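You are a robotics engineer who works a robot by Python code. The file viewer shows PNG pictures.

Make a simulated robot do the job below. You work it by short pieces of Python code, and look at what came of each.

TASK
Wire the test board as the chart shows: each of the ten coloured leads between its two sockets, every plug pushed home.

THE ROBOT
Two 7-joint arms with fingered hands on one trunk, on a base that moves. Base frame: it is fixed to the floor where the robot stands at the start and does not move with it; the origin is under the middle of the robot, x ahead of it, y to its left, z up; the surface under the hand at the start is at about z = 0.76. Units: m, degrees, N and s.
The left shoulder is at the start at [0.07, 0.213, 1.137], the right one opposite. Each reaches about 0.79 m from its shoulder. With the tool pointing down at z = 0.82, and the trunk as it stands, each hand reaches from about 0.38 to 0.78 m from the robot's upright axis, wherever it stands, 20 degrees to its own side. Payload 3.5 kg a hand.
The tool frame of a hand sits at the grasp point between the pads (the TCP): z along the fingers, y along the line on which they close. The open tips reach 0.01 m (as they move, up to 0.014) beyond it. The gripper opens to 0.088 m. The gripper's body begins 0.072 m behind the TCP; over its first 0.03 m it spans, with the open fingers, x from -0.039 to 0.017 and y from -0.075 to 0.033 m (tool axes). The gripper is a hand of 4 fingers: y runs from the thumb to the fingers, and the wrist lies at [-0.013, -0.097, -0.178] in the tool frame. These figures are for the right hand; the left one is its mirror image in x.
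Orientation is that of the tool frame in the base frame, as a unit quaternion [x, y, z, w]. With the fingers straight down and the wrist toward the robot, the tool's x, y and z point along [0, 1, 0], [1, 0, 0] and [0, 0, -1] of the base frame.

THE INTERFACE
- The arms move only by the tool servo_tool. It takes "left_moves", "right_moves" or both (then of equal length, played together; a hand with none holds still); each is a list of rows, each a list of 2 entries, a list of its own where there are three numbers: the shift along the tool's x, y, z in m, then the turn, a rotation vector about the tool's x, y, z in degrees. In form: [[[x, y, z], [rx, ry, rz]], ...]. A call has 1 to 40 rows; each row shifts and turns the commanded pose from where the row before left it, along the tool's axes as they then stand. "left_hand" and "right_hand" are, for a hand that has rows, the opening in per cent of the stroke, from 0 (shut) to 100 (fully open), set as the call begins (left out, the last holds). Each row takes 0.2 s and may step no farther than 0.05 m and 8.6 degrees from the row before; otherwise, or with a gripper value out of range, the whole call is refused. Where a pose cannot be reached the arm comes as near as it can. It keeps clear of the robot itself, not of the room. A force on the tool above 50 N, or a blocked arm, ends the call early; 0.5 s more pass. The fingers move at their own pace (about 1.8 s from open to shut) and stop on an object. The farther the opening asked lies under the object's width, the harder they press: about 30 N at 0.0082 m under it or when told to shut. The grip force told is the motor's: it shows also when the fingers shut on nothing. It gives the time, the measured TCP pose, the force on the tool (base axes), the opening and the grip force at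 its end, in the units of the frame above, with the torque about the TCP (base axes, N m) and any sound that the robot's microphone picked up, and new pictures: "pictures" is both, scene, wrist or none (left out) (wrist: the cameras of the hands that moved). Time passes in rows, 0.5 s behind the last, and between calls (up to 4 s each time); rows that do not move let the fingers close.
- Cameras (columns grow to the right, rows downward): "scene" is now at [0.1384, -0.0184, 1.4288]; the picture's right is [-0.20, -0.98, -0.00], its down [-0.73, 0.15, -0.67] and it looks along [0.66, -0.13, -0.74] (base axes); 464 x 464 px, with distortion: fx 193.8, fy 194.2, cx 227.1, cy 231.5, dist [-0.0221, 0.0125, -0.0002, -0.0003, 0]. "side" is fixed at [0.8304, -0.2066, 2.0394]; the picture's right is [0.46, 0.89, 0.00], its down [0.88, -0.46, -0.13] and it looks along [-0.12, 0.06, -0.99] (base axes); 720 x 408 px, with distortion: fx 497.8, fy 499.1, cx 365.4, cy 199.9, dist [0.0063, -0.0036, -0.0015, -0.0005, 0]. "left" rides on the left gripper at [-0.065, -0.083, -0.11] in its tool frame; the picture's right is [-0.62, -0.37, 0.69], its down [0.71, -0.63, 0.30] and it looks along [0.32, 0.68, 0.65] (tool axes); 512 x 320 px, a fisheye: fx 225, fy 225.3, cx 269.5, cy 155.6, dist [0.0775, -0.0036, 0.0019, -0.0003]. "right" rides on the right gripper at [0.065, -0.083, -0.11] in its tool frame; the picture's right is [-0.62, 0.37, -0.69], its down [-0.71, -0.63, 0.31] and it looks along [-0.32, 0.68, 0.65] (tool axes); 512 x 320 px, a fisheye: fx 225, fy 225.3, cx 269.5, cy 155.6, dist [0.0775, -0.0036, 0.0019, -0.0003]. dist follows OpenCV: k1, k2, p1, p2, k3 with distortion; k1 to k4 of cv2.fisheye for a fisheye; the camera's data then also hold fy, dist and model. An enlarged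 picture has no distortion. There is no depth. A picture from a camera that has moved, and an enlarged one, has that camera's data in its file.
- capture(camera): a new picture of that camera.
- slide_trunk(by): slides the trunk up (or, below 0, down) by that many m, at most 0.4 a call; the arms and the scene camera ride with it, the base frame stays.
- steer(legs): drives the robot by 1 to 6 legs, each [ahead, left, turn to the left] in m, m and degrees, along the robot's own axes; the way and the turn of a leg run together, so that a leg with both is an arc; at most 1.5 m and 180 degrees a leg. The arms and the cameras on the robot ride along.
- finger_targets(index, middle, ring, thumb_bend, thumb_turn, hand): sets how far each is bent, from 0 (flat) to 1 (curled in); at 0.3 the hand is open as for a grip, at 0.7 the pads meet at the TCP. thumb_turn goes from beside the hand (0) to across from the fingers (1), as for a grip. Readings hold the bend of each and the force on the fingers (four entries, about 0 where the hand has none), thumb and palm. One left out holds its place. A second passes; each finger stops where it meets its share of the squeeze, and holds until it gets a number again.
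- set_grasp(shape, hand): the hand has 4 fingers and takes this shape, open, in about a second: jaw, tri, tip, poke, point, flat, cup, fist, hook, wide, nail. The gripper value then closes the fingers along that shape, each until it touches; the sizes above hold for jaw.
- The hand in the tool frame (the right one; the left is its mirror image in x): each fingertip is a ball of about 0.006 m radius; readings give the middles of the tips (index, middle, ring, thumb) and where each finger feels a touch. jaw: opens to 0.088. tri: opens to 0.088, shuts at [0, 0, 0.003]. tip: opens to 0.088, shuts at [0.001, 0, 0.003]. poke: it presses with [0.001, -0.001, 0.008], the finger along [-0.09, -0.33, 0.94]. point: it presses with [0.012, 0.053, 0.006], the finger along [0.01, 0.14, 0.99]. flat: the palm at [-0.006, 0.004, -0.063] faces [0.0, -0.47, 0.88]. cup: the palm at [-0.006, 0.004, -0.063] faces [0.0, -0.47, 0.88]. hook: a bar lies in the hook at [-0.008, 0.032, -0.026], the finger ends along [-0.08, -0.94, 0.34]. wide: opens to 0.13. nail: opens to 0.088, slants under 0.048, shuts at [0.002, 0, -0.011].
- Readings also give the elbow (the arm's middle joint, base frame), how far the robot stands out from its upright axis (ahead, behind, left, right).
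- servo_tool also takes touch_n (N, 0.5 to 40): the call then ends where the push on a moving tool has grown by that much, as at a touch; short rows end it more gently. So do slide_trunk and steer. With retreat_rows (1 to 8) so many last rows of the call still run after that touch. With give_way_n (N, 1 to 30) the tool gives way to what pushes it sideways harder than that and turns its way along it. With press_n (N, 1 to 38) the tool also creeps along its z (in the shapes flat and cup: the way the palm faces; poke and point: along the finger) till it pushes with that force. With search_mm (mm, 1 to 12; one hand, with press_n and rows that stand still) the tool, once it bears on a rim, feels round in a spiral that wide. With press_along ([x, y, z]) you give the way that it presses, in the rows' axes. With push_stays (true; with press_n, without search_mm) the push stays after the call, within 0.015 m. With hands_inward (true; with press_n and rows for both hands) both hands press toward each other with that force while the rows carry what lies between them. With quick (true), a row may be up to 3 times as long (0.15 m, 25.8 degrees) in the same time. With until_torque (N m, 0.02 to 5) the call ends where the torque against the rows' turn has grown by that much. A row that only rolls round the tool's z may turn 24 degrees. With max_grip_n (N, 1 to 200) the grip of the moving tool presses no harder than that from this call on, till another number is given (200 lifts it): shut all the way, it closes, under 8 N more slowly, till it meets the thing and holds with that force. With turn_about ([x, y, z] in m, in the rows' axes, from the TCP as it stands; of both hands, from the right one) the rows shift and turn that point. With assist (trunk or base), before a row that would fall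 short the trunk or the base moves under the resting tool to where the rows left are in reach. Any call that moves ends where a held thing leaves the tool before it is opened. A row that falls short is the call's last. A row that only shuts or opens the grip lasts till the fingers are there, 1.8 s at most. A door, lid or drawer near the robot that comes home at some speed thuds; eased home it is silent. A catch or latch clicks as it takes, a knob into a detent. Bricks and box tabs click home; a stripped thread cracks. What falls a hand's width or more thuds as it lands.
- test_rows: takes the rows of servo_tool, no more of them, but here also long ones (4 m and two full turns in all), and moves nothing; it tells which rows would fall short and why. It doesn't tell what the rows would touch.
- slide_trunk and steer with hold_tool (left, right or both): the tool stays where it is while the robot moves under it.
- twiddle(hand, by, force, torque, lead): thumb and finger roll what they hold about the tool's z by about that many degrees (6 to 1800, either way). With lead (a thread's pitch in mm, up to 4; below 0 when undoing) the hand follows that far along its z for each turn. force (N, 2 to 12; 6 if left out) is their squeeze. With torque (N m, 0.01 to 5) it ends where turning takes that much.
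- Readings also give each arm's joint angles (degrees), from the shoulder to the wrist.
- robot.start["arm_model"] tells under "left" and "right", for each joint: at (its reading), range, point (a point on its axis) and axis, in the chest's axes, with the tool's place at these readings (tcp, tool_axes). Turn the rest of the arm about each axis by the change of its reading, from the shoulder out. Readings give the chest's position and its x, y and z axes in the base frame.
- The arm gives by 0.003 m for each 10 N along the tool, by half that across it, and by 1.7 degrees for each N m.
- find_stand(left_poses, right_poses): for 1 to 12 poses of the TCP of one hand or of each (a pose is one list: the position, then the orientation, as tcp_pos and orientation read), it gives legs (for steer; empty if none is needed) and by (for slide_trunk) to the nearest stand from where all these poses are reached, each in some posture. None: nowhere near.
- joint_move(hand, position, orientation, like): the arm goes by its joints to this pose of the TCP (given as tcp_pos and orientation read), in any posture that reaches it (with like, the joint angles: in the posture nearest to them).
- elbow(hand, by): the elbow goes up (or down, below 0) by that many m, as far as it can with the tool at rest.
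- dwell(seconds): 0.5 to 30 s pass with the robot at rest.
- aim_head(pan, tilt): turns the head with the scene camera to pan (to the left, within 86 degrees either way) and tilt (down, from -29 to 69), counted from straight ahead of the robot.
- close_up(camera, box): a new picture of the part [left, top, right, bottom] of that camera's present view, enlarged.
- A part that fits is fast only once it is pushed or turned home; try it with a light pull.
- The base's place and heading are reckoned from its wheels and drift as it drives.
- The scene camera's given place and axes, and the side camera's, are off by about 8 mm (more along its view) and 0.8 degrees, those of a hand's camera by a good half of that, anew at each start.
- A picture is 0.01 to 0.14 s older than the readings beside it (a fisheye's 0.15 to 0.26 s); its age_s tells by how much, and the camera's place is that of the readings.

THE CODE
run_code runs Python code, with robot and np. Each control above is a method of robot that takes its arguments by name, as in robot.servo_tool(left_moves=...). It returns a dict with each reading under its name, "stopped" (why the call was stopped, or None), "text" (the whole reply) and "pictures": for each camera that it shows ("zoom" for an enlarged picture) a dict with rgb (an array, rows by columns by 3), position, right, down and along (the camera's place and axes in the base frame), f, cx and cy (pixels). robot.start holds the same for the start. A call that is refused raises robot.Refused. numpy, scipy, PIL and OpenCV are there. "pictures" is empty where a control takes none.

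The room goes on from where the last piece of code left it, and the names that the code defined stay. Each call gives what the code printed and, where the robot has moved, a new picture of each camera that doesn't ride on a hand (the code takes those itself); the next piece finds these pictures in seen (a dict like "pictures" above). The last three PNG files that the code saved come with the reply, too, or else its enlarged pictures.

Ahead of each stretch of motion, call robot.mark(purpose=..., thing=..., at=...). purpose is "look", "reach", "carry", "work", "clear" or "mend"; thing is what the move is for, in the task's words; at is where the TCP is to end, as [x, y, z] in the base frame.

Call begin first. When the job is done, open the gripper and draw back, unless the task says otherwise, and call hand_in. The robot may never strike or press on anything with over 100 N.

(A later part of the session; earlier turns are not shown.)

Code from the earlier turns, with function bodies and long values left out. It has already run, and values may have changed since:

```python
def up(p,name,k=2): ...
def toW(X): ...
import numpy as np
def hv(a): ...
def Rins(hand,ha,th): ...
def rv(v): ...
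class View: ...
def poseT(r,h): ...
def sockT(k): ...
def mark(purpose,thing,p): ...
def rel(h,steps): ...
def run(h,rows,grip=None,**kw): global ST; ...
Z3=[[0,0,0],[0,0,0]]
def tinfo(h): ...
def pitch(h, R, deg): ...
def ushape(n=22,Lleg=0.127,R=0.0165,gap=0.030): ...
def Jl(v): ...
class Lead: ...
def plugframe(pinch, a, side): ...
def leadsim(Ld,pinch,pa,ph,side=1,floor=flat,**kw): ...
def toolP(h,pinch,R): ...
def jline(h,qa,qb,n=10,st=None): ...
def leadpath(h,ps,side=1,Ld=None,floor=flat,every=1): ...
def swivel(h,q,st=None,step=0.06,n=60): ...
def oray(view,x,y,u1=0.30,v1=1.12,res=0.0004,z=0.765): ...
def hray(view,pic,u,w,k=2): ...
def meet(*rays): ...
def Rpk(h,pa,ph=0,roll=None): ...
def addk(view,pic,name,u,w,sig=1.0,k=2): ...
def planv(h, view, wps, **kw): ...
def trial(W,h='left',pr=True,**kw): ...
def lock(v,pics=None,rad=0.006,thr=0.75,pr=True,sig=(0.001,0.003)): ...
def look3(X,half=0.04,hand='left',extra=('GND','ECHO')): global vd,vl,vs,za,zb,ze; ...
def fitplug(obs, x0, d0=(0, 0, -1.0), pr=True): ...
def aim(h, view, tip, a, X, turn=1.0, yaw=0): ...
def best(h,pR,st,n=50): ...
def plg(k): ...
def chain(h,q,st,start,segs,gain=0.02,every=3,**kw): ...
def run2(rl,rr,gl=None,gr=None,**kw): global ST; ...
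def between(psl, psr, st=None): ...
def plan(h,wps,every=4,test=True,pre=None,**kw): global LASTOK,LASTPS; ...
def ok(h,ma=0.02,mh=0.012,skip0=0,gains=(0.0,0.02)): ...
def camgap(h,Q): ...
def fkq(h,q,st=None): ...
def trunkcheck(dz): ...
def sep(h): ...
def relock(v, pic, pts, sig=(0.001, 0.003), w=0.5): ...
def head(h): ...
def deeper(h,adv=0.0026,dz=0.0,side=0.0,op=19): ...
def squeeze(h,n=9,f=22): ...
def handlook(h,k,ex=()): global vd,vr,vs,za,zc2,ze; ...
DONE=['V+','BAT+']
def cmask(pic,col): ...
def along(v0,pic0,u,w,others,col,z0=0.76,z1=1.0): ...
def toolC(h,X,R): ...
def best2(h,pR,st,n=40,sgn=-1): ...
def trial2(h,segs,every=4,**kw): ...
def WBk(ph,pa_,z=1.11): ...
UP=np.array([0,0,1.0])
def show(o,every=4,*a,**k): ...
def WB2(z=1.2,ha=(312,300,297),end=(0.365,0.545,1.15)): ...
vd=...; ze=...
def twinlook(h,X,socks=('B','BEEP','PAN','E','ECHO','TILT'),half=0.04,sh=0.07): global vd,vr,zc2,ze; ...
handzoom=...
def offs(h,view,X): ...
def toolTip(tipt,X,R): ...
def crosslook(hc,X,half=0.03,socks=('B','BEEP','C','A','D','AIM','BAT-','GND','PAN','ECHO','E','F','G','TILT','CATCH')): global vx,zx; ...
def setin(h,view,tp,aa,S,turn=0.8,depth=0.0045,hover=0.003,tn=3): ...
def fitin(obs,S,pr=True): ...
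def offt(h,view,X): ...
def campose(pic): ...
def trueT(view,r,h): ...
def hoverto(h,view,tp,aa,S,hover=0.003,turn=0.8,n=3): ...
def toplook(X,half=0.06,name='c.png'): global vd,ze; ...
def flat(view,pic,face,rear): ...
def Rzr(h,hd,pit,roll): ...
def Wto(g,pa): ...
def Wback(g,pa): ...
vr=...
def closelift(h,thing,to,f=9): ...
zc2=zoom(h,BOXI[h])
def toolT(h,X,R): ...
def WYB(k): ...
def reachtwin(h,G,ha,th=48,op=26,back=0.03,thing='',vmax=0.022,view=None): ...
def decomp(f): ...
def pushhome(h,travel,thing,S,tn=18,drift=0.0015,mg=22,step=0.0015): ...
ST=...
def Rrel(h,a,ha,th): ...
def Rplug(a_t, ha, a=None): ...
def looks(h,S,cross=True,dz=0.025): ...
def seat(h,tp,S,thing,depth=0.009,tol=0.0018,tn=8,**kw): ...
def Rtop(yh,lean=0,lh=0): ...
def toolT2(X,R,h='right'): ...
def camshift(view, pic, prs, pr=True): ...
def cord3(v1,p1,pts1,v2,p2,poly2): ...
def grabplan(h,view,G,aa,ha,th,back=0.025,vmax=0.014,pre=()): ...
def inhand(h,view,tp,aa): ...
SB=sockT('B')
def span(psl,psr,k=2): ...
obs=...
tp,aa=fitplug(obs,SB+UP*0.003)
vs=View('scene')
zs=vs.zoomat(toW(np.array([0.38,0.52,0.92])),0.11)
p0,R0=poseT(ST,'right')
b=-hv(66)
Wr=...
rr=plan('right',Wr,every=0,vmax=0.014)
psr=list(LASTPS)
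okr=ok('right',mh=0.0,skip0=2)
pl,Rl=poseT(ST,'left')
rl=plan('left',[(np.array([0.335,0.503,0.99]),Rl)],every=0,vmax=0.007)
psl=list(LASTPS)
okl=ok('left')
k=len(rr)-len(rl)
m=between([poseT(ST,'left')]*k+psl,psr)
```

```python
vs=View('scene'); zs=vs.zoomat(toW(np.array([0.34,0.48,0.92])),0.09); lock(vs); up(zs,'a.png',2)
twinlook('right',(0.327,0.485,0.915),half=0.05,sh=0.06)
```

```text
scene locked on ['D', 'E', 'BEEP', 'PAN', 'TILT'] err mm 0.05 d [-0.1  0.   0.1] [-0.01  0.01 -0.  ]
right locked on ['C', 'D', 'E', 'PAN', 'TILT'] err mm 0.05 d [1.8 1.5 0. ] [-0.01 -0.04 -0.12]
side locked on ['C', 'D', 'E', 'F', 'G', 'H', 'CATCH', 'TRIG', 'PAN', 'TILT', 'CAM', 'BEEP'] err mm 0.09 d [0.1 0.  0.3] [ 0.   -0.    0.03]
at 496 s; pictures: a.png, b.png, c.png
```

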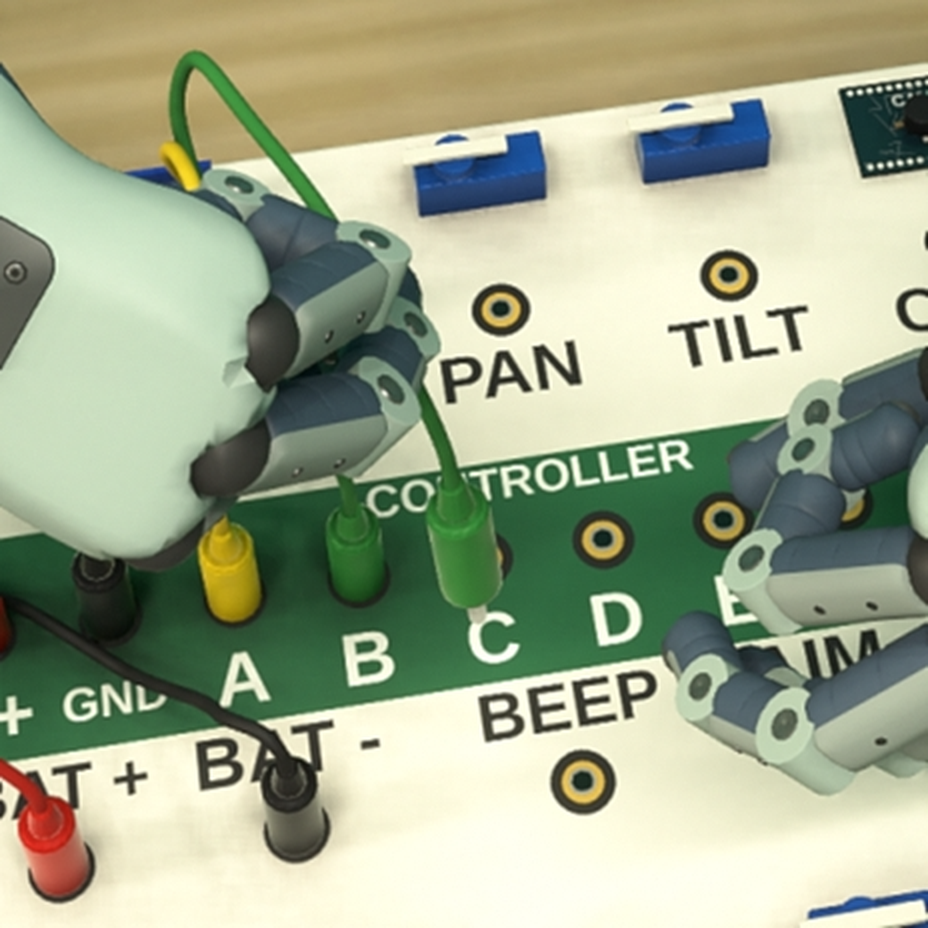

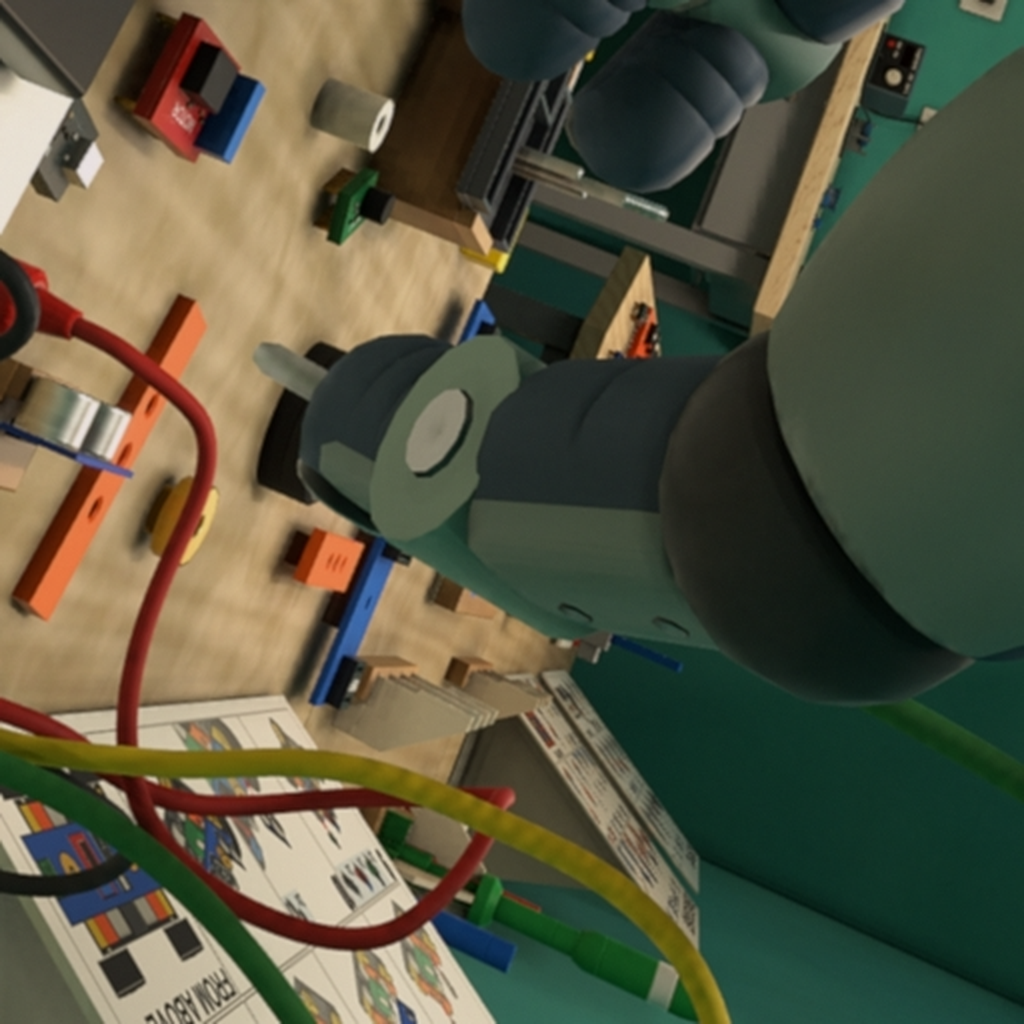

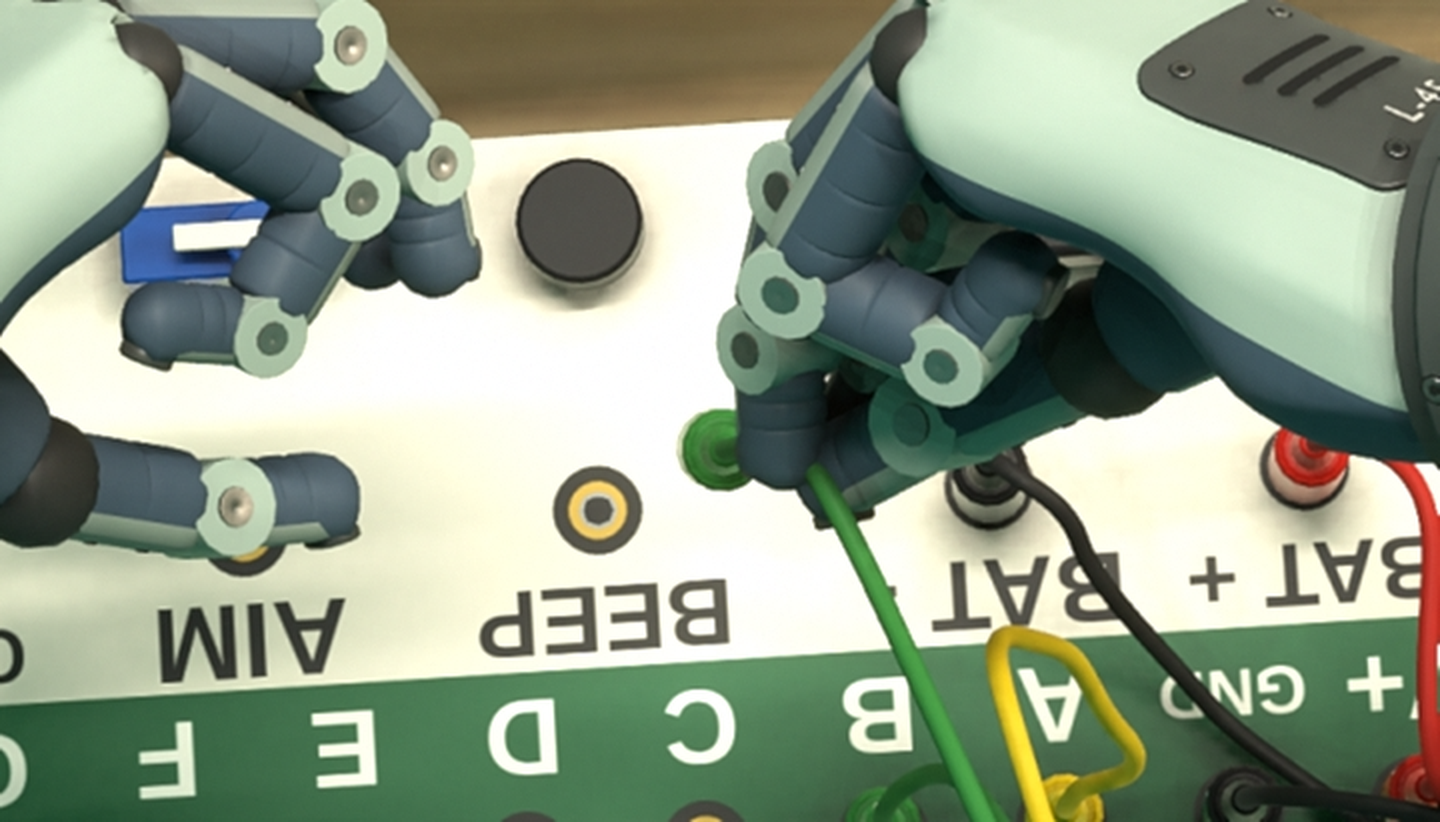

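```python
obs=[(vr,zc2,'tip',254,352),(vd,ze,'rear',723,450),(vs,zs,'tip',478,624),(vs,zs,'face',470,581),(vs,zs,'rear',459,518),(vs,zs,'boot',452,485)]
tp,aa=fitplug(obs,np.array([0.327,0.485,0.89]))
G=tp-aa*0.029
rows=grabplan('right',vr,G,aa,64,49,back=0.022,vmax=0.011); psr=list(LASTPS)
if ok('right') and between([],psr)>0.008:
    mark('reach','green lead, second plug',G)
    run('right',rows+[Z3]*2,grip=28)
    handzoom('right',G,0.05); offt('right',vr,G)
```

```text
plug tip [0.3276 0.4818 0.8841] dir [-0.111 -0.057 -0.992] tilt 7.2 heading -153 max res mm 0.93
gain 0.0 arm 0.138 chart @0 hand 0.050 gus @0 maxerr 0.000 end q [ 114    4   -7   96  -68  -33 -142]
gain 0.02 arm 0.138 chart @0 hand 0.050 gus @0 maxerr 0.000 end q [ 115   13    5   99  -50  -39 -150]
7 rows: every row is in reach
arms apart 0.021 @6
right stop: None T [0.3274 0.481  0.9157] F [ 0.556  -0.3176  0.2   ] w 0.0237 grip 0.2 q [ 115    3   -8   97  -68  -33 -143] el [0.26 0.3  1.28] zc 1.1808
    {'left_mean force': [-0.06, 0.13, -0.07], 'right_mean force': [0.11, -0.09, 0.01], "right joints allow a turn about the tool's z of": [160.0, -40.0]}
right locked on ['BEEP', 'TRIG', 'PAN', 'E'] err mm 0.13 d [1.5 0.9 1.3] [ 0.11  0.   -0.06]
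side locked on ['C', 'D', 'E', 'F', 'G', 'BEEP', 'TRIG', 'PAN', 'TILT', 'CAM'] err mm 0.05 d [0. 0. 0.] [-0.   -0.01  0.01]
tricentre [0.3307 0.4845 0.9126] off fwd -0.9 left -0.4 up 0.3
at 498 s; pictures: scene, side, b.png, c.png
```

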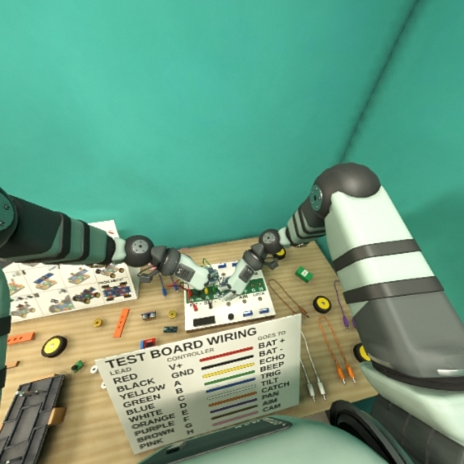

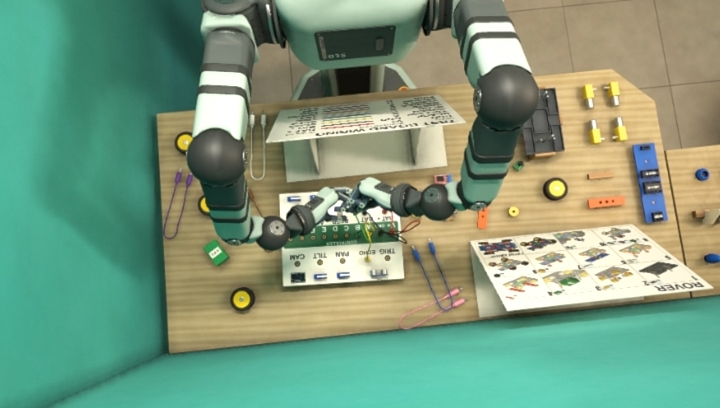

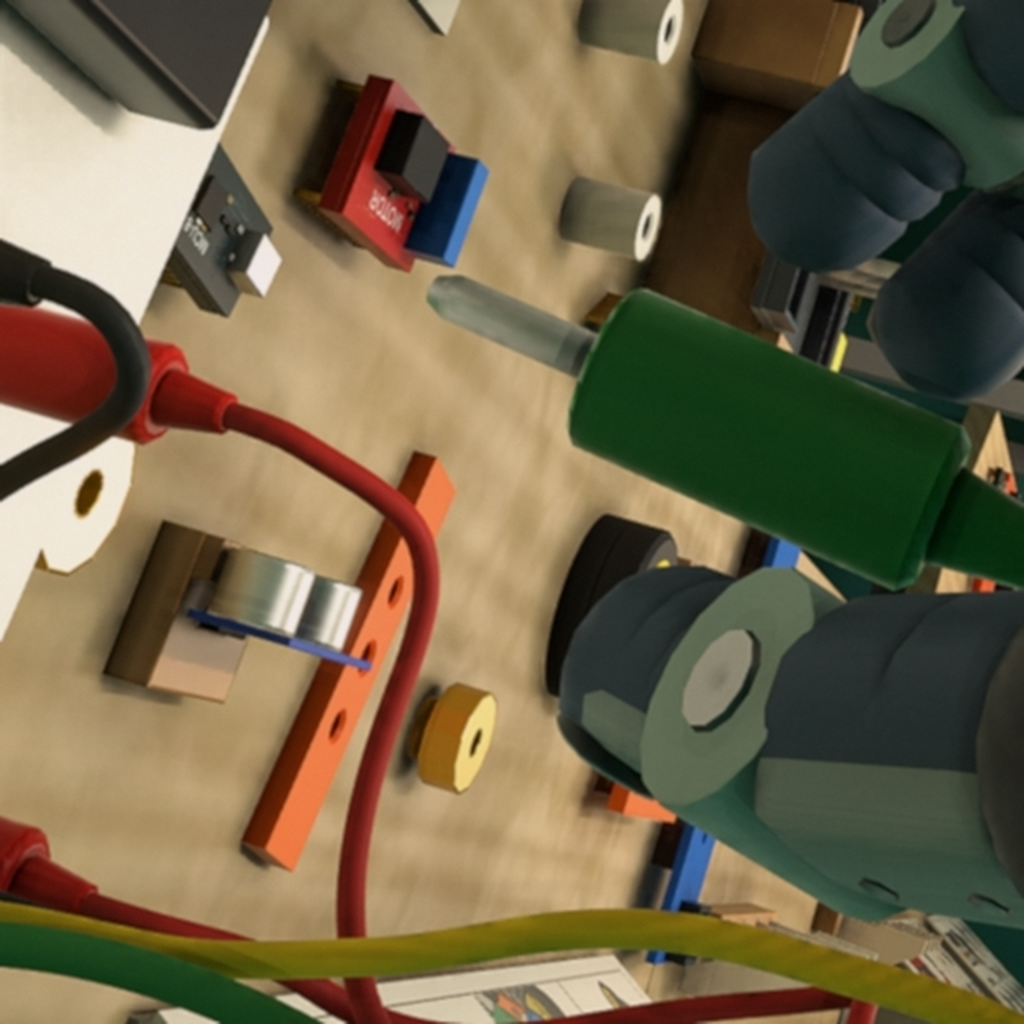

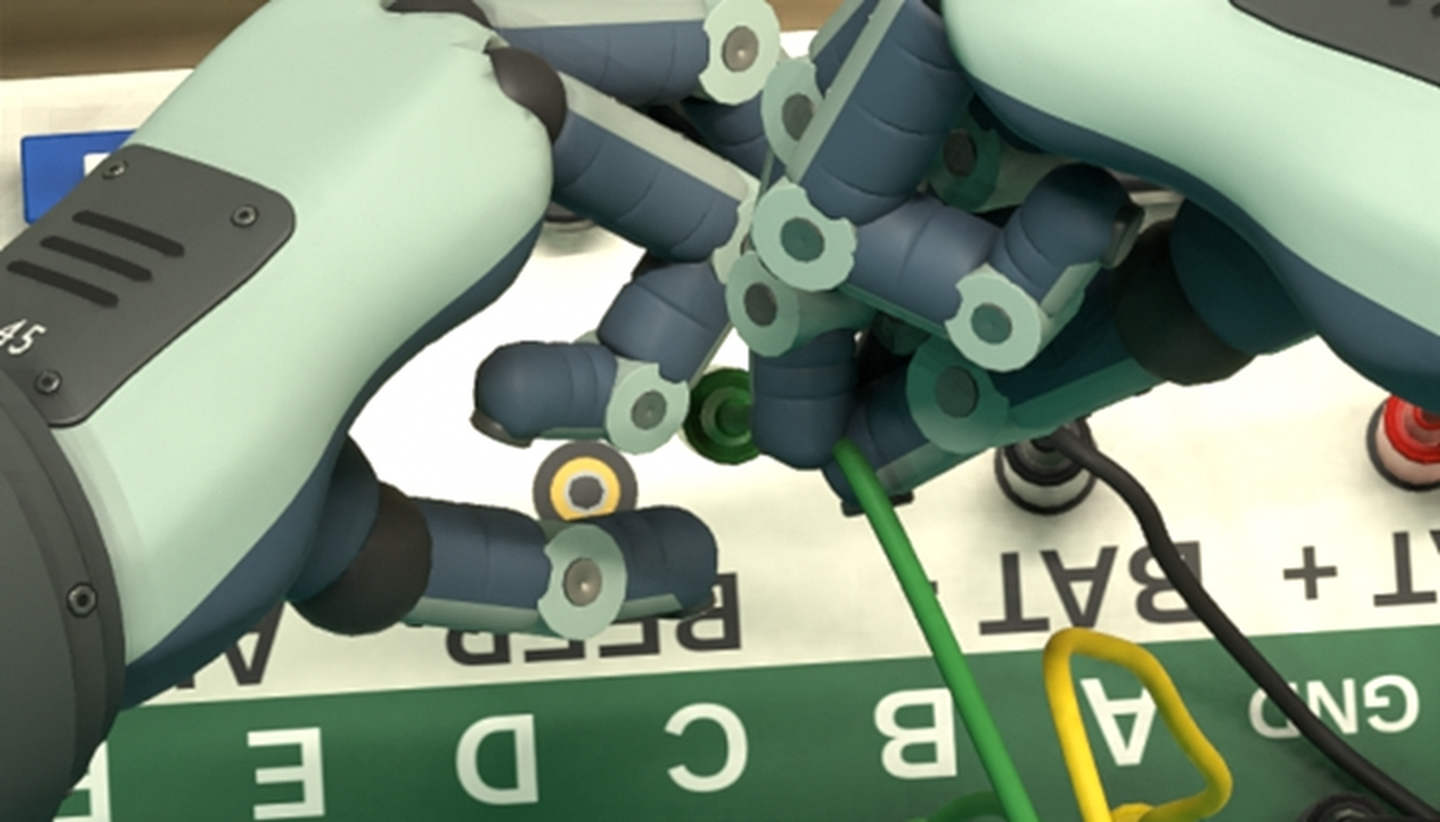

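```python
run('right',[Z3]*7,grip=0,max_grip_n=8.5)
tinfo('right')
handzoom('right',G,0.04)
crosslook('left',G-UP*0.005,0.035)
```

```text
right stop: None T [0.3275 0.4808 0.9158] F [ 0.0736 -0.186   1.2   ] w 0.0072 grip 8.8 q [ 115    3   -8   97  -68  -33 -143] el [0.26 0.3  1.28] zc 1.1808
    {'left_mean force': [0.11, -0.04, 0.01], 'right_mean force': [0.09, -0.15, 0.07], 'right_touch': [[0.005, 0.0062, 0.0053], [-0.0061, 0.0064, 0.0017], None, [-0.0001, -0.0043, 0.0028]], "right joints allow a turn about the tool's z of": [160.0, -40.0]}
  pinch [0.3287 0.4832 0.9129] ff [4.0, 4.1, 0.0, 0.0, 7.7, 0.0] tips [0.0072, 0.0094, 0.0031] [0.0003, -0.009, 0.0015] touch [[0.005, 0.0062, 0.0053], [-0.0061, 0.0064, 0.0017], None, [-0.0001, -0.0043, 0.0028]] depth [0.0068, -0.0034, None, 0.0023]
right locked on ['BEEP', 'TRIG', 'PAN', 'E'] err mm 0.13 d [1.4 0.8 1.6] [ 0.1  -0.01 -0.07]
side locked on ['C', 'D', 'E', 'F', 'G', 'TRIG', 'PAN', 'TILT', 'CAM'] err mm 0.04 d [0.  0.  0.1] [-0.   -0.01  0.02]
left locked on ['BEEP', 'C', 'D', 'E', 'G', 'H', 'AIM'] err mm 0.05 d [-0.4 -1.3  0.8] [-0.12  0.03 -0.11]
at 501 s; pictures: scene, side, b.png, c.png, a.png
```

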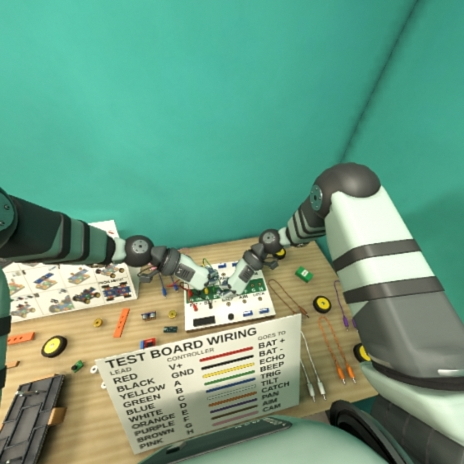

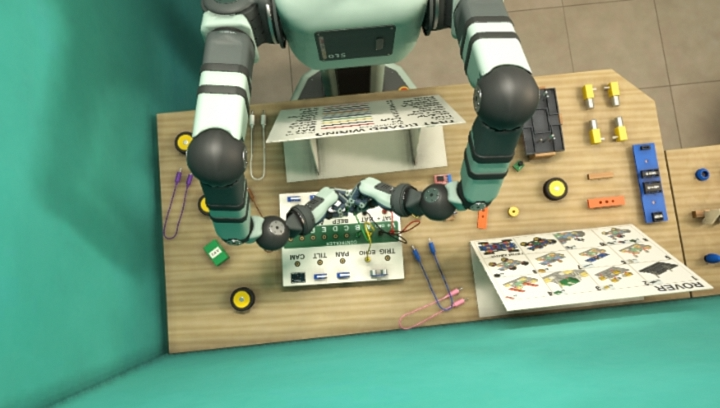

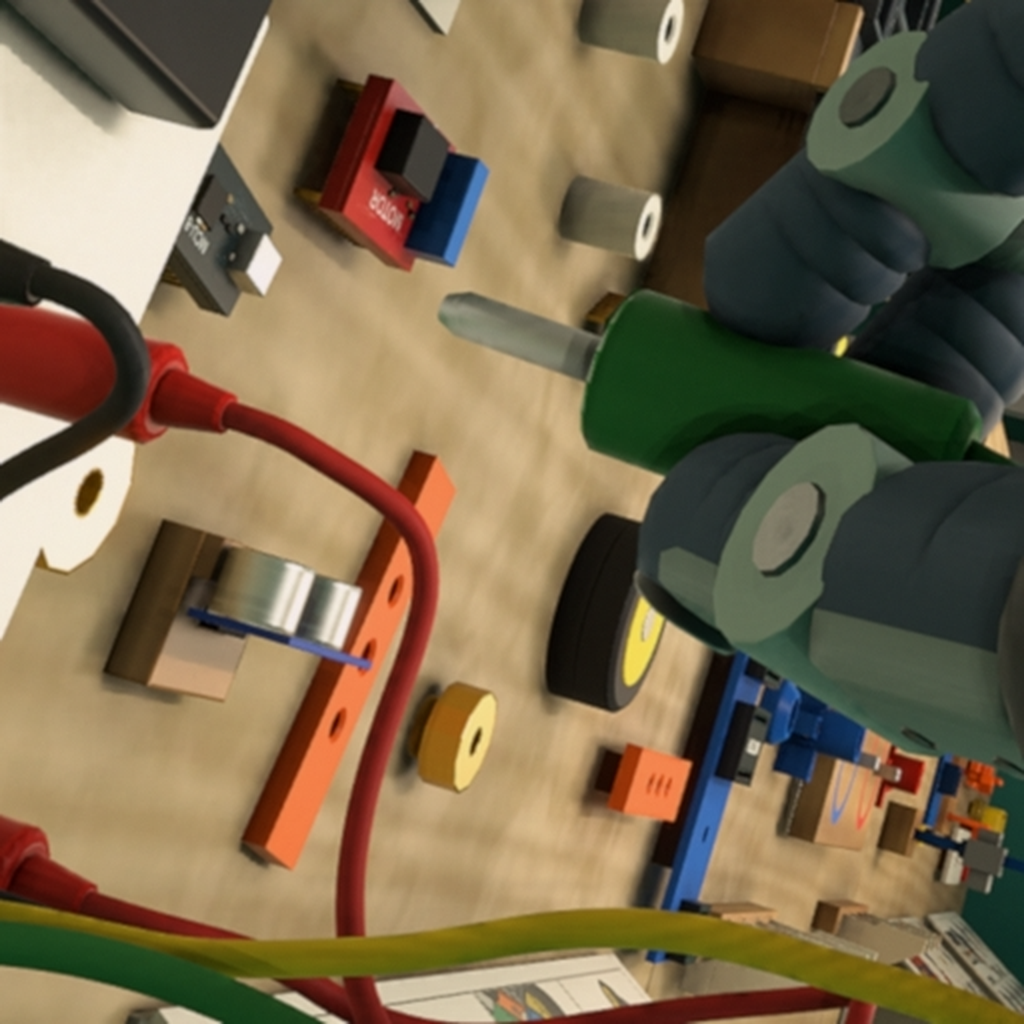

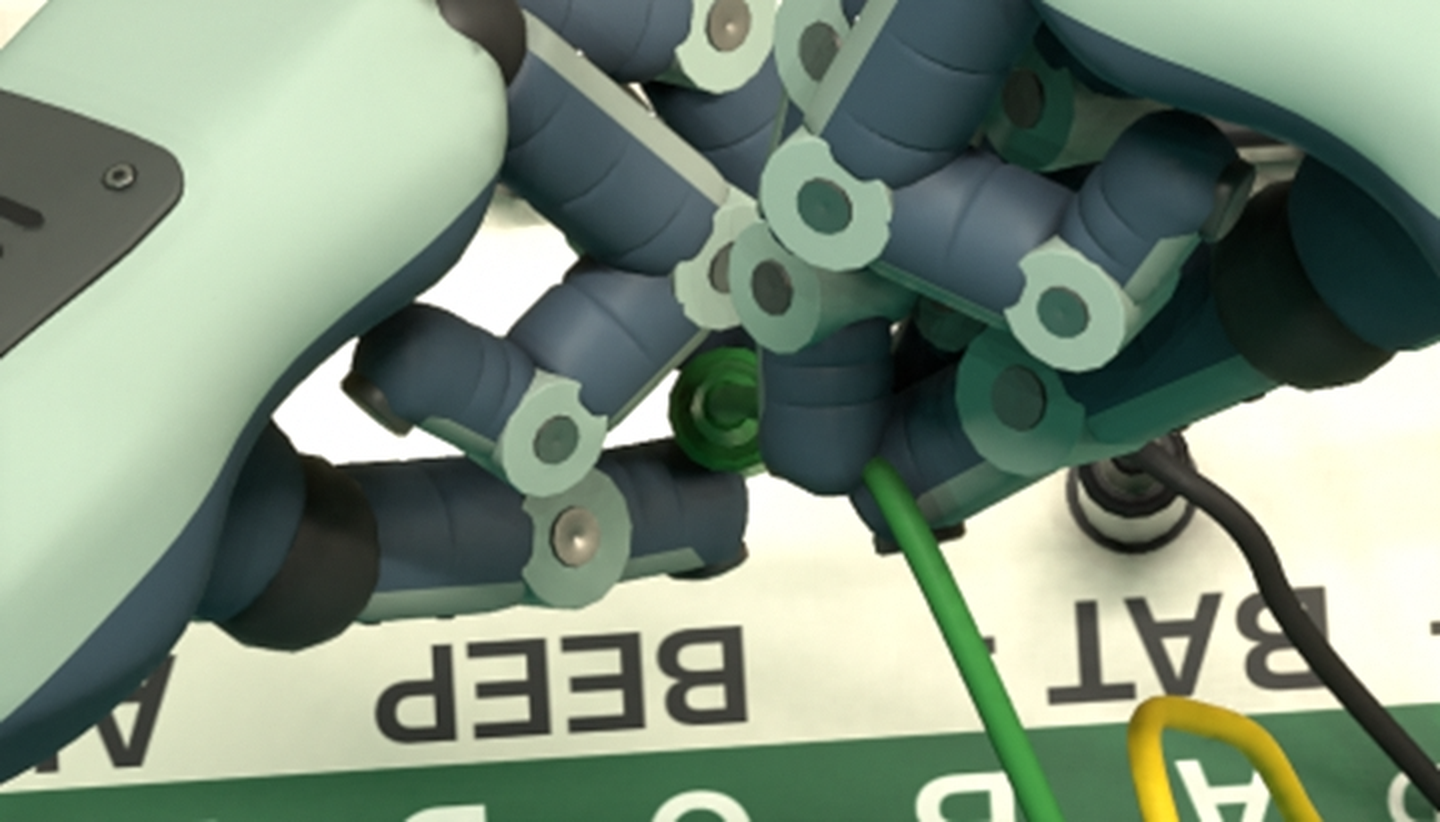

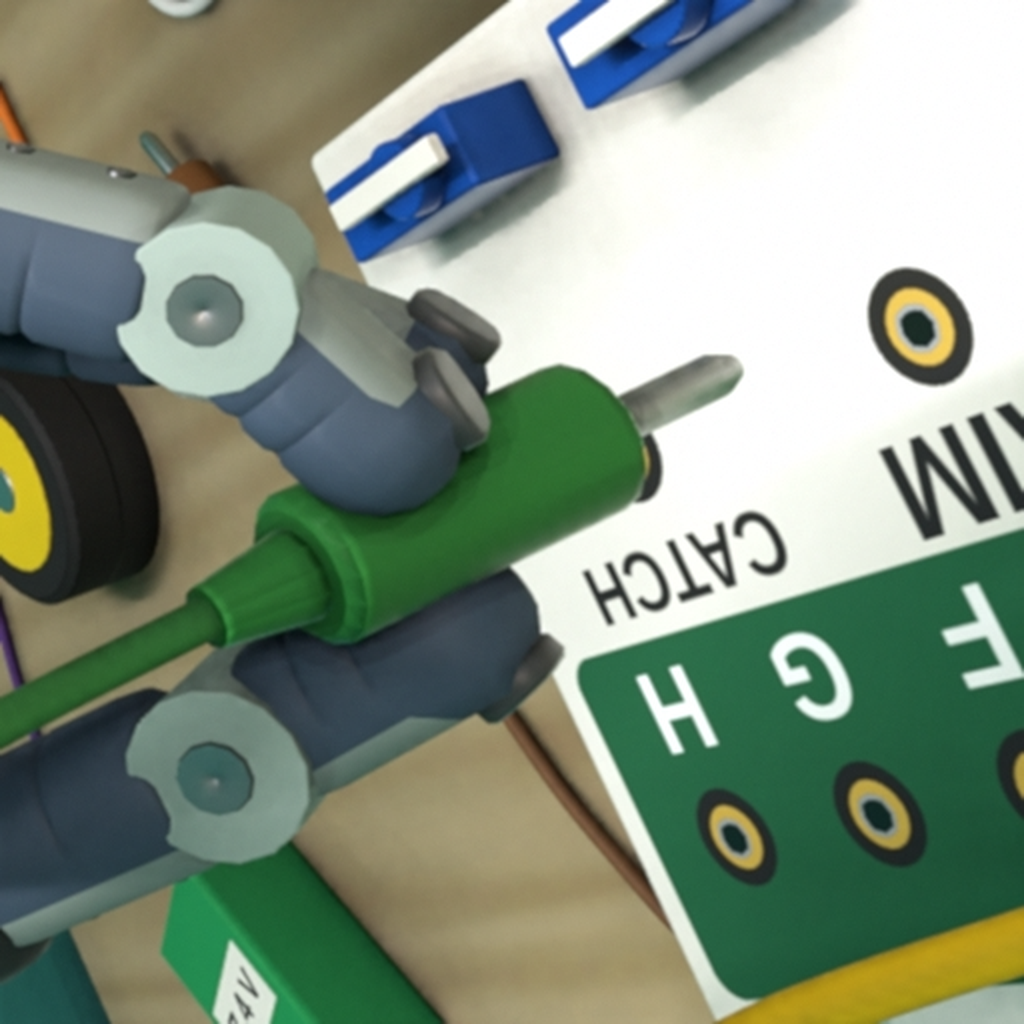

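```python
for f in [fitplug, inhand, hoverto, seat, pushhome, looks, planv, grabplan, closelift, twinlook, crosslook]:
    try:
        decomp(f)
    except Exception as e:
        print(f, e)
```

```text
at 501 s; pictures: none, as the robot has not moved
```

```python
import inspect
print(decomp(inhand))
print(decomp(hoverto))
print(decomp(seat))
print(decomp(pushhome))
print(decomp(looks))
```

```text
pt_=trueT(view,ST,h)#0; Rt=trueT(view,ST,h)#1; t=(Rt.T@(tp-pt_)); a=(Rt.T@aa); print('in tool',t,a,('th %.1f'%np.degrees(np.arccos(a[2])))); return [t,a,Rt]
p0=poseT(ST,h)#0; R0=poseT(ST,h)#1; pt_=trueT(view,ST,h)#0; Rt=trueT(view,ST,h)#1; ax=np.cross(aa,-UP); s=np.linalg.norm(ax); M=rv((((ax/max(s,1e-09))*np.arcsin(min(s,1)))*turn)); p1=((S+(hover*UP))+(M@(pt_-tp))); d=(p1-pt_); i=each(range(n));   append [(p0+np.r_[[(d[None:2]*min(1,((i+1)/(n-0.9)))),((d[2]*(i+1))/n)]]),slerp(R0,(M@R0),min(1,((i+1)/(n-0.9))))]; <JUMP_BACKWARD to L1>; range(n); ps=[]; i=i; print('move',np.round((d*1000),1)); return torows(p0,R0,ps); <SWAP>; ?; <SWAP>; i=?; <RERAISE >
e=(S-tp); print('offset mm',np.round((e*1000),1)); IF_FALSE (np.linalg.norm(e[None:2])bool(>)tol) ->180; print('NOT SET'); return False; L=((-e[2]+depth)-0.0003); n=int(np.ceil((L/0.0015))); mark('work',thing,(S+(UP*0.023))); <BUILD_MAP >; <DICT_MERGE >; <CALL_FUNCTION_EX >; kw; tinfo(h); return True
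n=int(np.ceil((travel/step))); b=-hv(head(h)); mark('work',thing,(S+(UP*0.015))); run(h,([Z3]+rel(h,([(((-UP*travel)/n)+((b*drift)/n))]*n))),0,mg,tn kw('grip', 'max_grip_n', 'touch_n')); print('HEARD',ST.get('heard')); tinfo(h); return None
handzoom(h,(S+(UP*(dz+0.005))),0.04); IF_FALSE cross ->128; crosslook(OTHER[h],(S+(UP*dz)),0.035); return None; return None
at 501 s; pictures: none, as the robot has not moved
```

```python
obs=[(vr,zc2,'tip',440,311),(vr,zc2,'face',613,367),(vr,zc2,'rear',955,478),
     (vx,zx,'tip',741,366),(vx,zx,'face',602,429),(vx,zx,'rear',308,566),(vx,zx,'boot',207,613)]
tp,aa=fitplug(obs,np.array([0.3276,0.482,0.884]))
tipR,aR,Rt=inhand('right',vr,tp,aa)
print(poseT(ST,'right')[0],poseT(ST,'left')[0],sockT('BEEP'))
print(decomp(planv)); print(decomp(plan)); print(decomp(Rplug)); print(decomp(toolTip)); print(decomp(rel)); print(decomp(ok)); print(decomp(between)); print(decomp(run));print(decomp(run2))
up(zc2,'a.png',2); up(zx,'b.png',2); up(ze,'c.png',2)
```

```text
plug tip [0.327  0.4845 0.8855] dir [-0.058  0.034 -0.998] tilt 3.8 heading 150 max res mm 0.79
in tool [0.0194 0.0008 0.0221] [ 0.6864 -0.0076  0.7272] th 43.3
[0.3275 0.4808 0.9158] [0.3364 0.5015 0.9893] [0.3259 0.4609 0.7975]
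pt_=trueT(view,ST,h)#0; Rt=trueT(view,ST,h)#1; p=poseT(ST,h)#0; R=poseT(ST,h)#1; M=(R@Rt.T); a=each(wps)#0; b=each(wps)#1;   append [(p+(M@(a-pt_))),(M@b)]; <JUMP_BACKWARD to L1>; wps; b=b; a=a; <BUILD_MAP >; <DICT_MERGE >; <CALL_FUNCTION_EX >; return kw; plan; <SWAP>; b=[h,[]]; a=?; <RERAISE >
p=poseT(ST,h)#0; R=poseT(ST,h)#1; IF_TRUE pre ->58; pre; pre=[]; IF_FALSE pre ->94; <JUMP_FORWARD to L3>; <BUILD_MAP >; <DICT_MERGE >; <CALL_FUNCTION_EX >; ps=([([[p,R]]+list(wps))]+kw); rows=torows(p,R,ps); LASTPS=ps; LASTOK=True; gain=each((0.0, 0.02)); o=sim(h,ps,ST[(h+'_joint angles')],standT(ST),gain); IF_FALSE every ->306; IF_FALSE gain ->306; show(o,every); x=each(o);   append x['cl']; <JUMP_BACKWARD to L6>; o; x=x; i=int(np.argmin([])); x=each(o);   append x['ch']; <JUMP_BACKWARD to L8>; o; x=x; j=int(np.argmin([])); <MAKE_FUNCTION >; 'gain'(gain,('arm %.3f %s @%d'%[o[i]['cl'],o[i]['w'],i]),('hand %.3f %s @%d'%[o[j]['ch'],o[j]['wh'],j]),'maxerr %.3f',(max%<code>(o())),'end q',np.round(o[-1]['q']).astype(int)); <JUMP_BACKWARD to L4>; print; IF_FALSE test ->1064; k=int(np.ceil((len(ps)/40))); IF_FALSE (kbool(==)1) ->848; <JUMP_FORWARD to L12>; tr=torows(p,R,(ps[[(k-1),-1,k]][None:39]+[ps[-1]])); <BUILD_MAP >; <BUILD_MAP >; <DICT_MERGE >; <CALL_FUNCTION_EX >; t=tr['text'].split('\n')[0]; LASTOK=('every row is in reach' in t); print(len(rows),'rows:',t[None:330]); return rows; (); x=robot.test_rows; <RERAISE >; rows; x=(0.0, 0.02); <RERAISE >
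IF_NOT_NONE a ->22; <JUMP_FORWARD to L2>; a=a; z=np.array([]+(0, 0, 1.0)); e=(z-(a_t*(z@a_t))); e=(e/=np.linalg.norm(e)); n=(hv(ha)-(a*(hv(ha)@a))); n=(n/=np.linalg.norm(n)); return (np.stack([a,n,np.cross(a,n)],1)@np.stack([a_t,e,np.cross(a_t,e)],1).T)
return [(np.array(X,float)-(R@tipt)),R]
p=poseT(ST,h)#0; R=poseT(ST,h)#1; s=each(steps); x=each((R.T@np.array(s,float)));   append float(x); <JUMP_BACKWARD to L2>; (R.T@np.array(s,float)); x=x;   append [[],[]+(0, 0, 0)]; <JUMP_BACKWARD to L1>; steps; x=x; s=s; return []; <SWAP>; ?; <SWAP>; x=?; <RERAISE >; <SWAP>; ?; <SWAP>; x=?; s=?; <RERAISE >
good=LASTOK; gain=each(gains); o=sim(h,LASTPS,ST[(h+'_joint angles')],standT(ST),gain)[skip0:None]; <MAKE_FUNCTION >; IF_TRUE (<code>(o())bool(<)ma) ->268; <MAKE_FUNCTION >; IF_TRUE (<code>(o())bool(<)mh) ->268; IF_TRUE gain ->220; <JUMP_BACKWARD to L1>; <MAKE_FUNCTION >; IF_TRUE (<code>(o())bool(>)0.004) ->268; <JUMP_BACKWARD to L1>; good=False; <JUMP_BACKWARD to L1>; max; IF_TRUE good ->316; print('NOT RUN: margins too small or out of reach'); return good
IF_TRUE st ->48; st; st=standT(ST); n=max(len(psl),len(psr)); <BUILD_MAP >; S=?; h=each([['left',psl],['right',psr]])#0; ps=each([['left',psl],['right',psr]])#1; IF_TRUE list(ps) ->210; list(ps); ps=[poseT(ST,h)]; ps=(ps+=([ps[-1]]*(n-len(ps)))); o=sim(h,ps,ST[(h+'_joint angles')],st,0.02); a=ARM[h]; Rs=Rz(st[2]); c=np.array([st[0],st[1],st[3]]); x=each(o);   append x['q']; <JUMP_BACKWARD to L4>; o; x=x; X=a.armsph(a.fk(np.radians([]))[2])#0; r=a.armsph(a.fk(np.radians([]))[2])#1; p=each(ps)#0; _=each(ps)#1;   append p; <JUMP_BACKWARD to L6>; ps; _=_; p=p; _=each(ps)#0; R=each(ps)#1;   append R; <JUMP_BACKWARD to L8>; ps; R=R; _=_; Xh=handsph(h,np.array([]),np.array([]))#0; rh=handsph(h,np.array([]),np.array([]))#1; p=each(ps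)#0; _=each(ps)#1;   append p; <JUMP_BACKWARD to L10>; ps; _=_; p=p; S[h]=[np.concatenate([((X@Rs.T)+c),Xh,np.array([])[[[None,None],None]]],1),np.r_[[r,rh,0.02]]]; <JUMP_BACKWARD to L2>; [['left',psl],['right',psr]]; D=((np.linalg.norm((S['left'][0][[[None,None],[None,None],None]]-S['right'][0][[[None,None],None]]),-1 kw('axis',))-S['left'][1][[[None,None],None]])-S['right'][1]); m=D.min((1, 2)); print(('arms apart %.3f @%d'%[m.min(),m.argmin()])); return m.min(); <SWAP>; ?; <SWAP>; x=?; <RERAISE >; <SWAP>; ?; <SWAP>; _=?; p=?; <RERAISE >; <SWAP>; ?; <SWAP>; R=?; _=?; <RERAISE >; <SWAP>; ?; <SWAP>; _=?; p=?; <RERAISE >
i=each(range(0,len(rows),40)); <BUILD_MAP >; a=rows[i:(i+40)]; IF_NONE grip ->108; IF_FALSE (ibool(==)0) ->108; a[(h+'_hand')]=grip; old=ST; <BUILD_MAP >; <DICT_MERGE >; <DICT_MERGE >; <CALL_FUNCTION_EX >; ST=kw; LOG.append([h,old,rows[i:(i+40)],ST]); IF_TRUE ST['stopped'] ->266; <JUMP_BACKWARD to L1>; a; <JUMP_FORWARD to L5>; (); rep(h); return ST
n=max(len(rl),len(rr)); rl=(rl+([Z3]*(n-len(rl)))); rr=(rr+([Z3]*(n-len(rr)))); i=each(range(0,n,40)); a=dict(rl[i:(i+40)],rr[i:(i+40)] kw('left_moves', 'right_moves')); IF_FALSE (ibool(==)0) ->256; IF_NONE gl ->256; a['left_hand']=gl; IF_FALSE (ibool(==)0) ->282; IF_NONE gr ->282; a['right_hand']=gr; <BUILD_MAP >; <DICT_MERGE >; <DICT_MERGE >; <CALL_FUNCTION_EX >; ST=kw; IF_TRUE ST['stopped'] ->362; <JUMP_BACKWARD to L1>; a; <JUMP_FORWARD to L6>; (); rep('left'); rep('right'); return ST
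at 501 s; pictures: a.png, b.png, c.png
```

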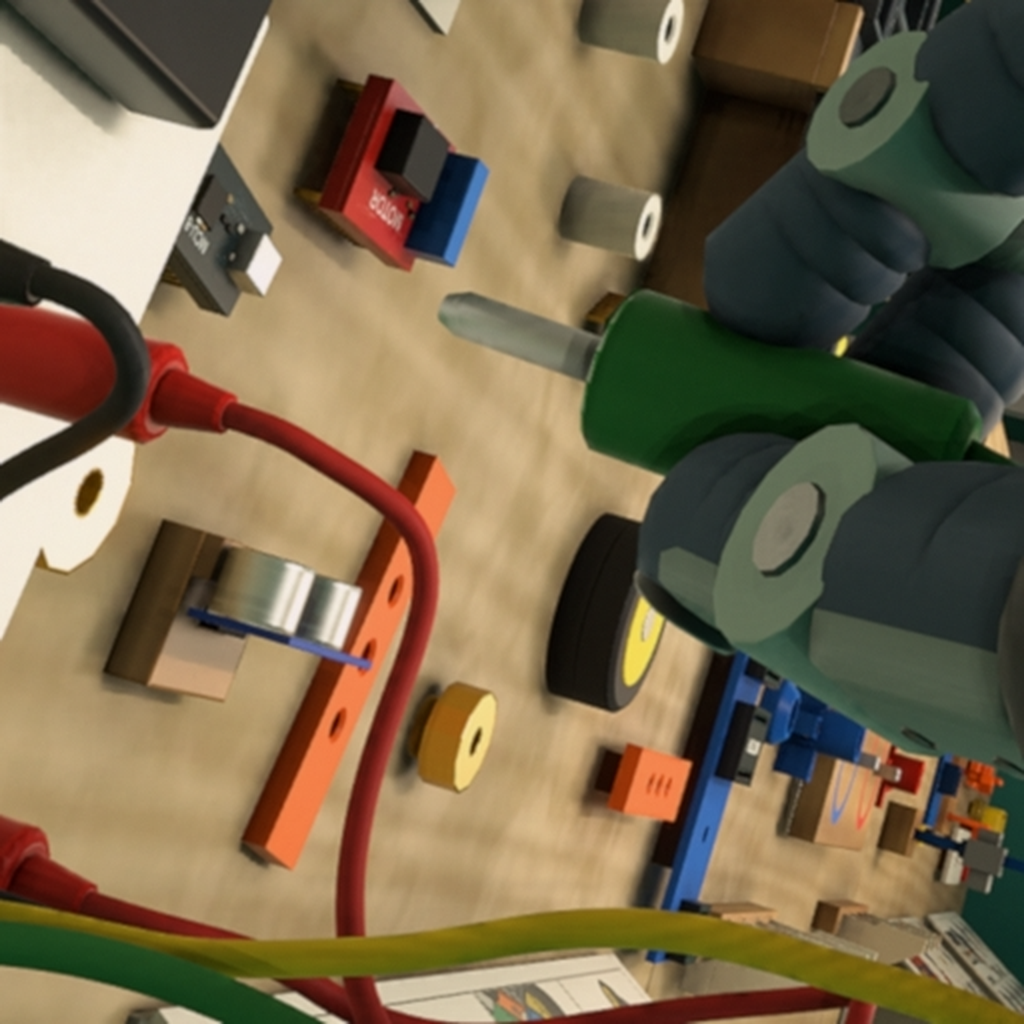

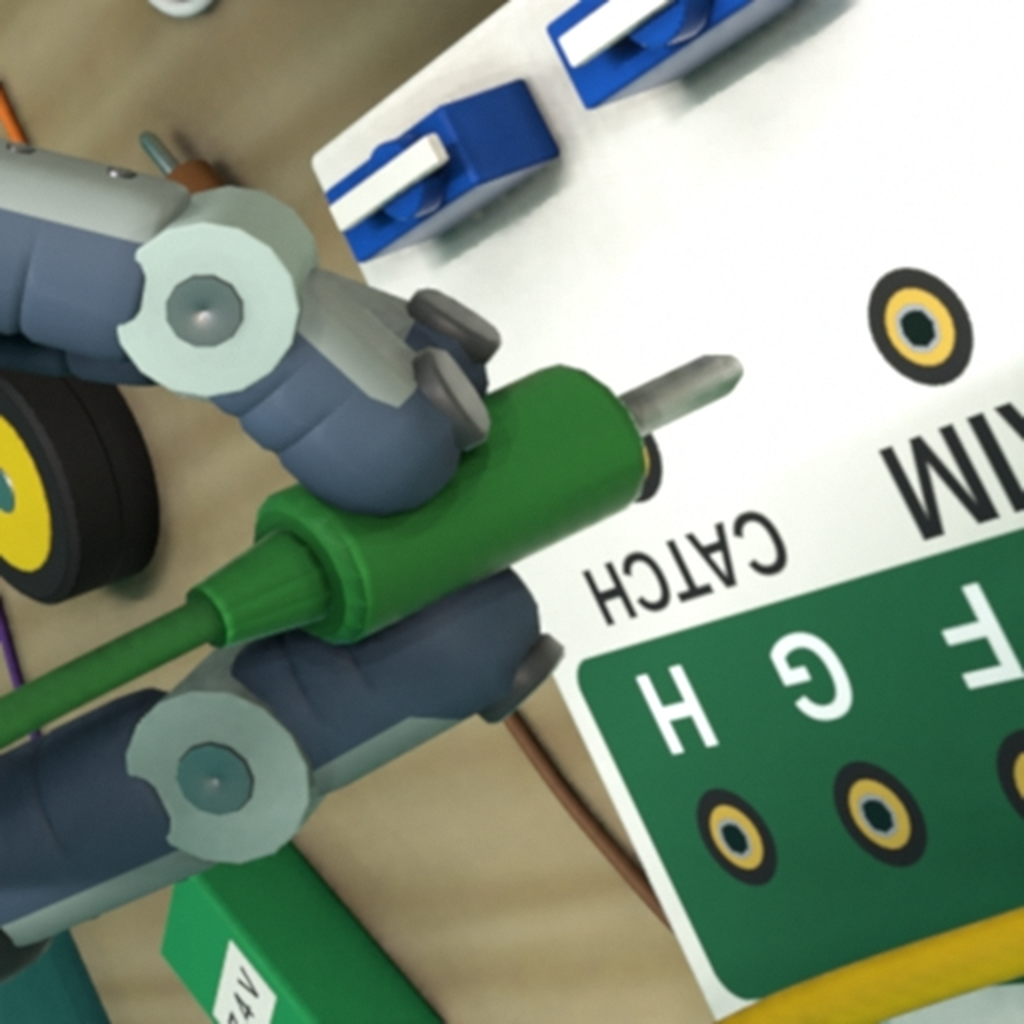

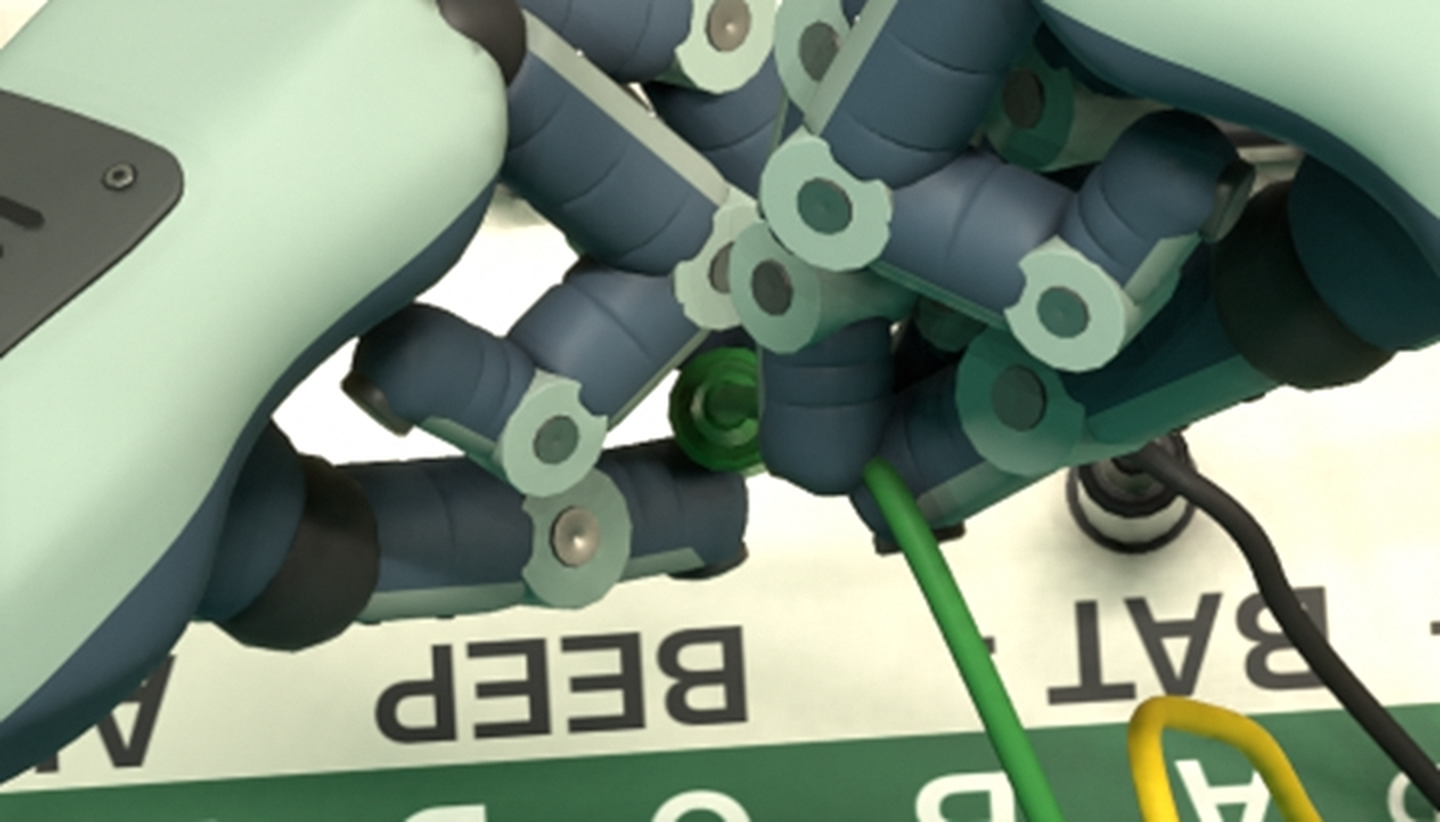

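```python
pL,RL=poseT(ST,'left')
p1=pL-hv(302)*0.045+UP*(-0.012)
rows=plan('left',[(p1,RL)],every=0,vmax=0.012)
if ok('left') and between(LASTPS,[])>0.0:
    mark('clear','green lead',p1)
    run('left',[Z3]*2+rows+[Z3]*2,30)
    print(ST['stopped'])
    vs=View('scene'); zs=vs.zoomat(toW(np.array([0.34,0.49,0.93])),0.14); up(zs,'a.png',2)
    toplook(np.array([0.35,0.5,0.93]),0.1)
```

```text
gain 0.0 arm 0.129 chart @5 hand 0.071 chart @5 maxerr 0.000 end q [ 129    1   -2  114  -62  -21 -147]
gain 0.02 arm 0.129 chart @5 hand 0.071 chart @5 maxerr 0.000 end q [ 129   13    9  116  -45  -25 -151]
6 rows: every row is in reach
arms apart 0.019 @1
left stop: None T [0.3129 0.5388 0.9795] F [ 0.8137 -0.9685  1.5   ] w 0.0248 grip 0.1 q [ 130    1   -2  115  -62  -20 -147] el [0.23 0.75 1.35] zc 1.1808
    {'left_mean force': [-0.11, 0.29, 0.34], 'right_mean force': [0.17, -0.15, 0.13], 'right_touch': [[0.0049, 0.0058, 0.0046], [-0.0055, 0.0069, 0.0018], None, [0.0005, -0.0044, 0.003]], "left joints allow a turn about the tool's z of": [30.0, -140.0]}
None
side locked on ['C', 'D', 'E', 'F', 'G', 'TRIG', 'PAN', 'TILT', 'CAM'] err mm 0.04 d [0.  0.  0.1] [ 0.   -0.01  0.03]
at 504 s; pictures: scene, side, a.png, c.png
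```

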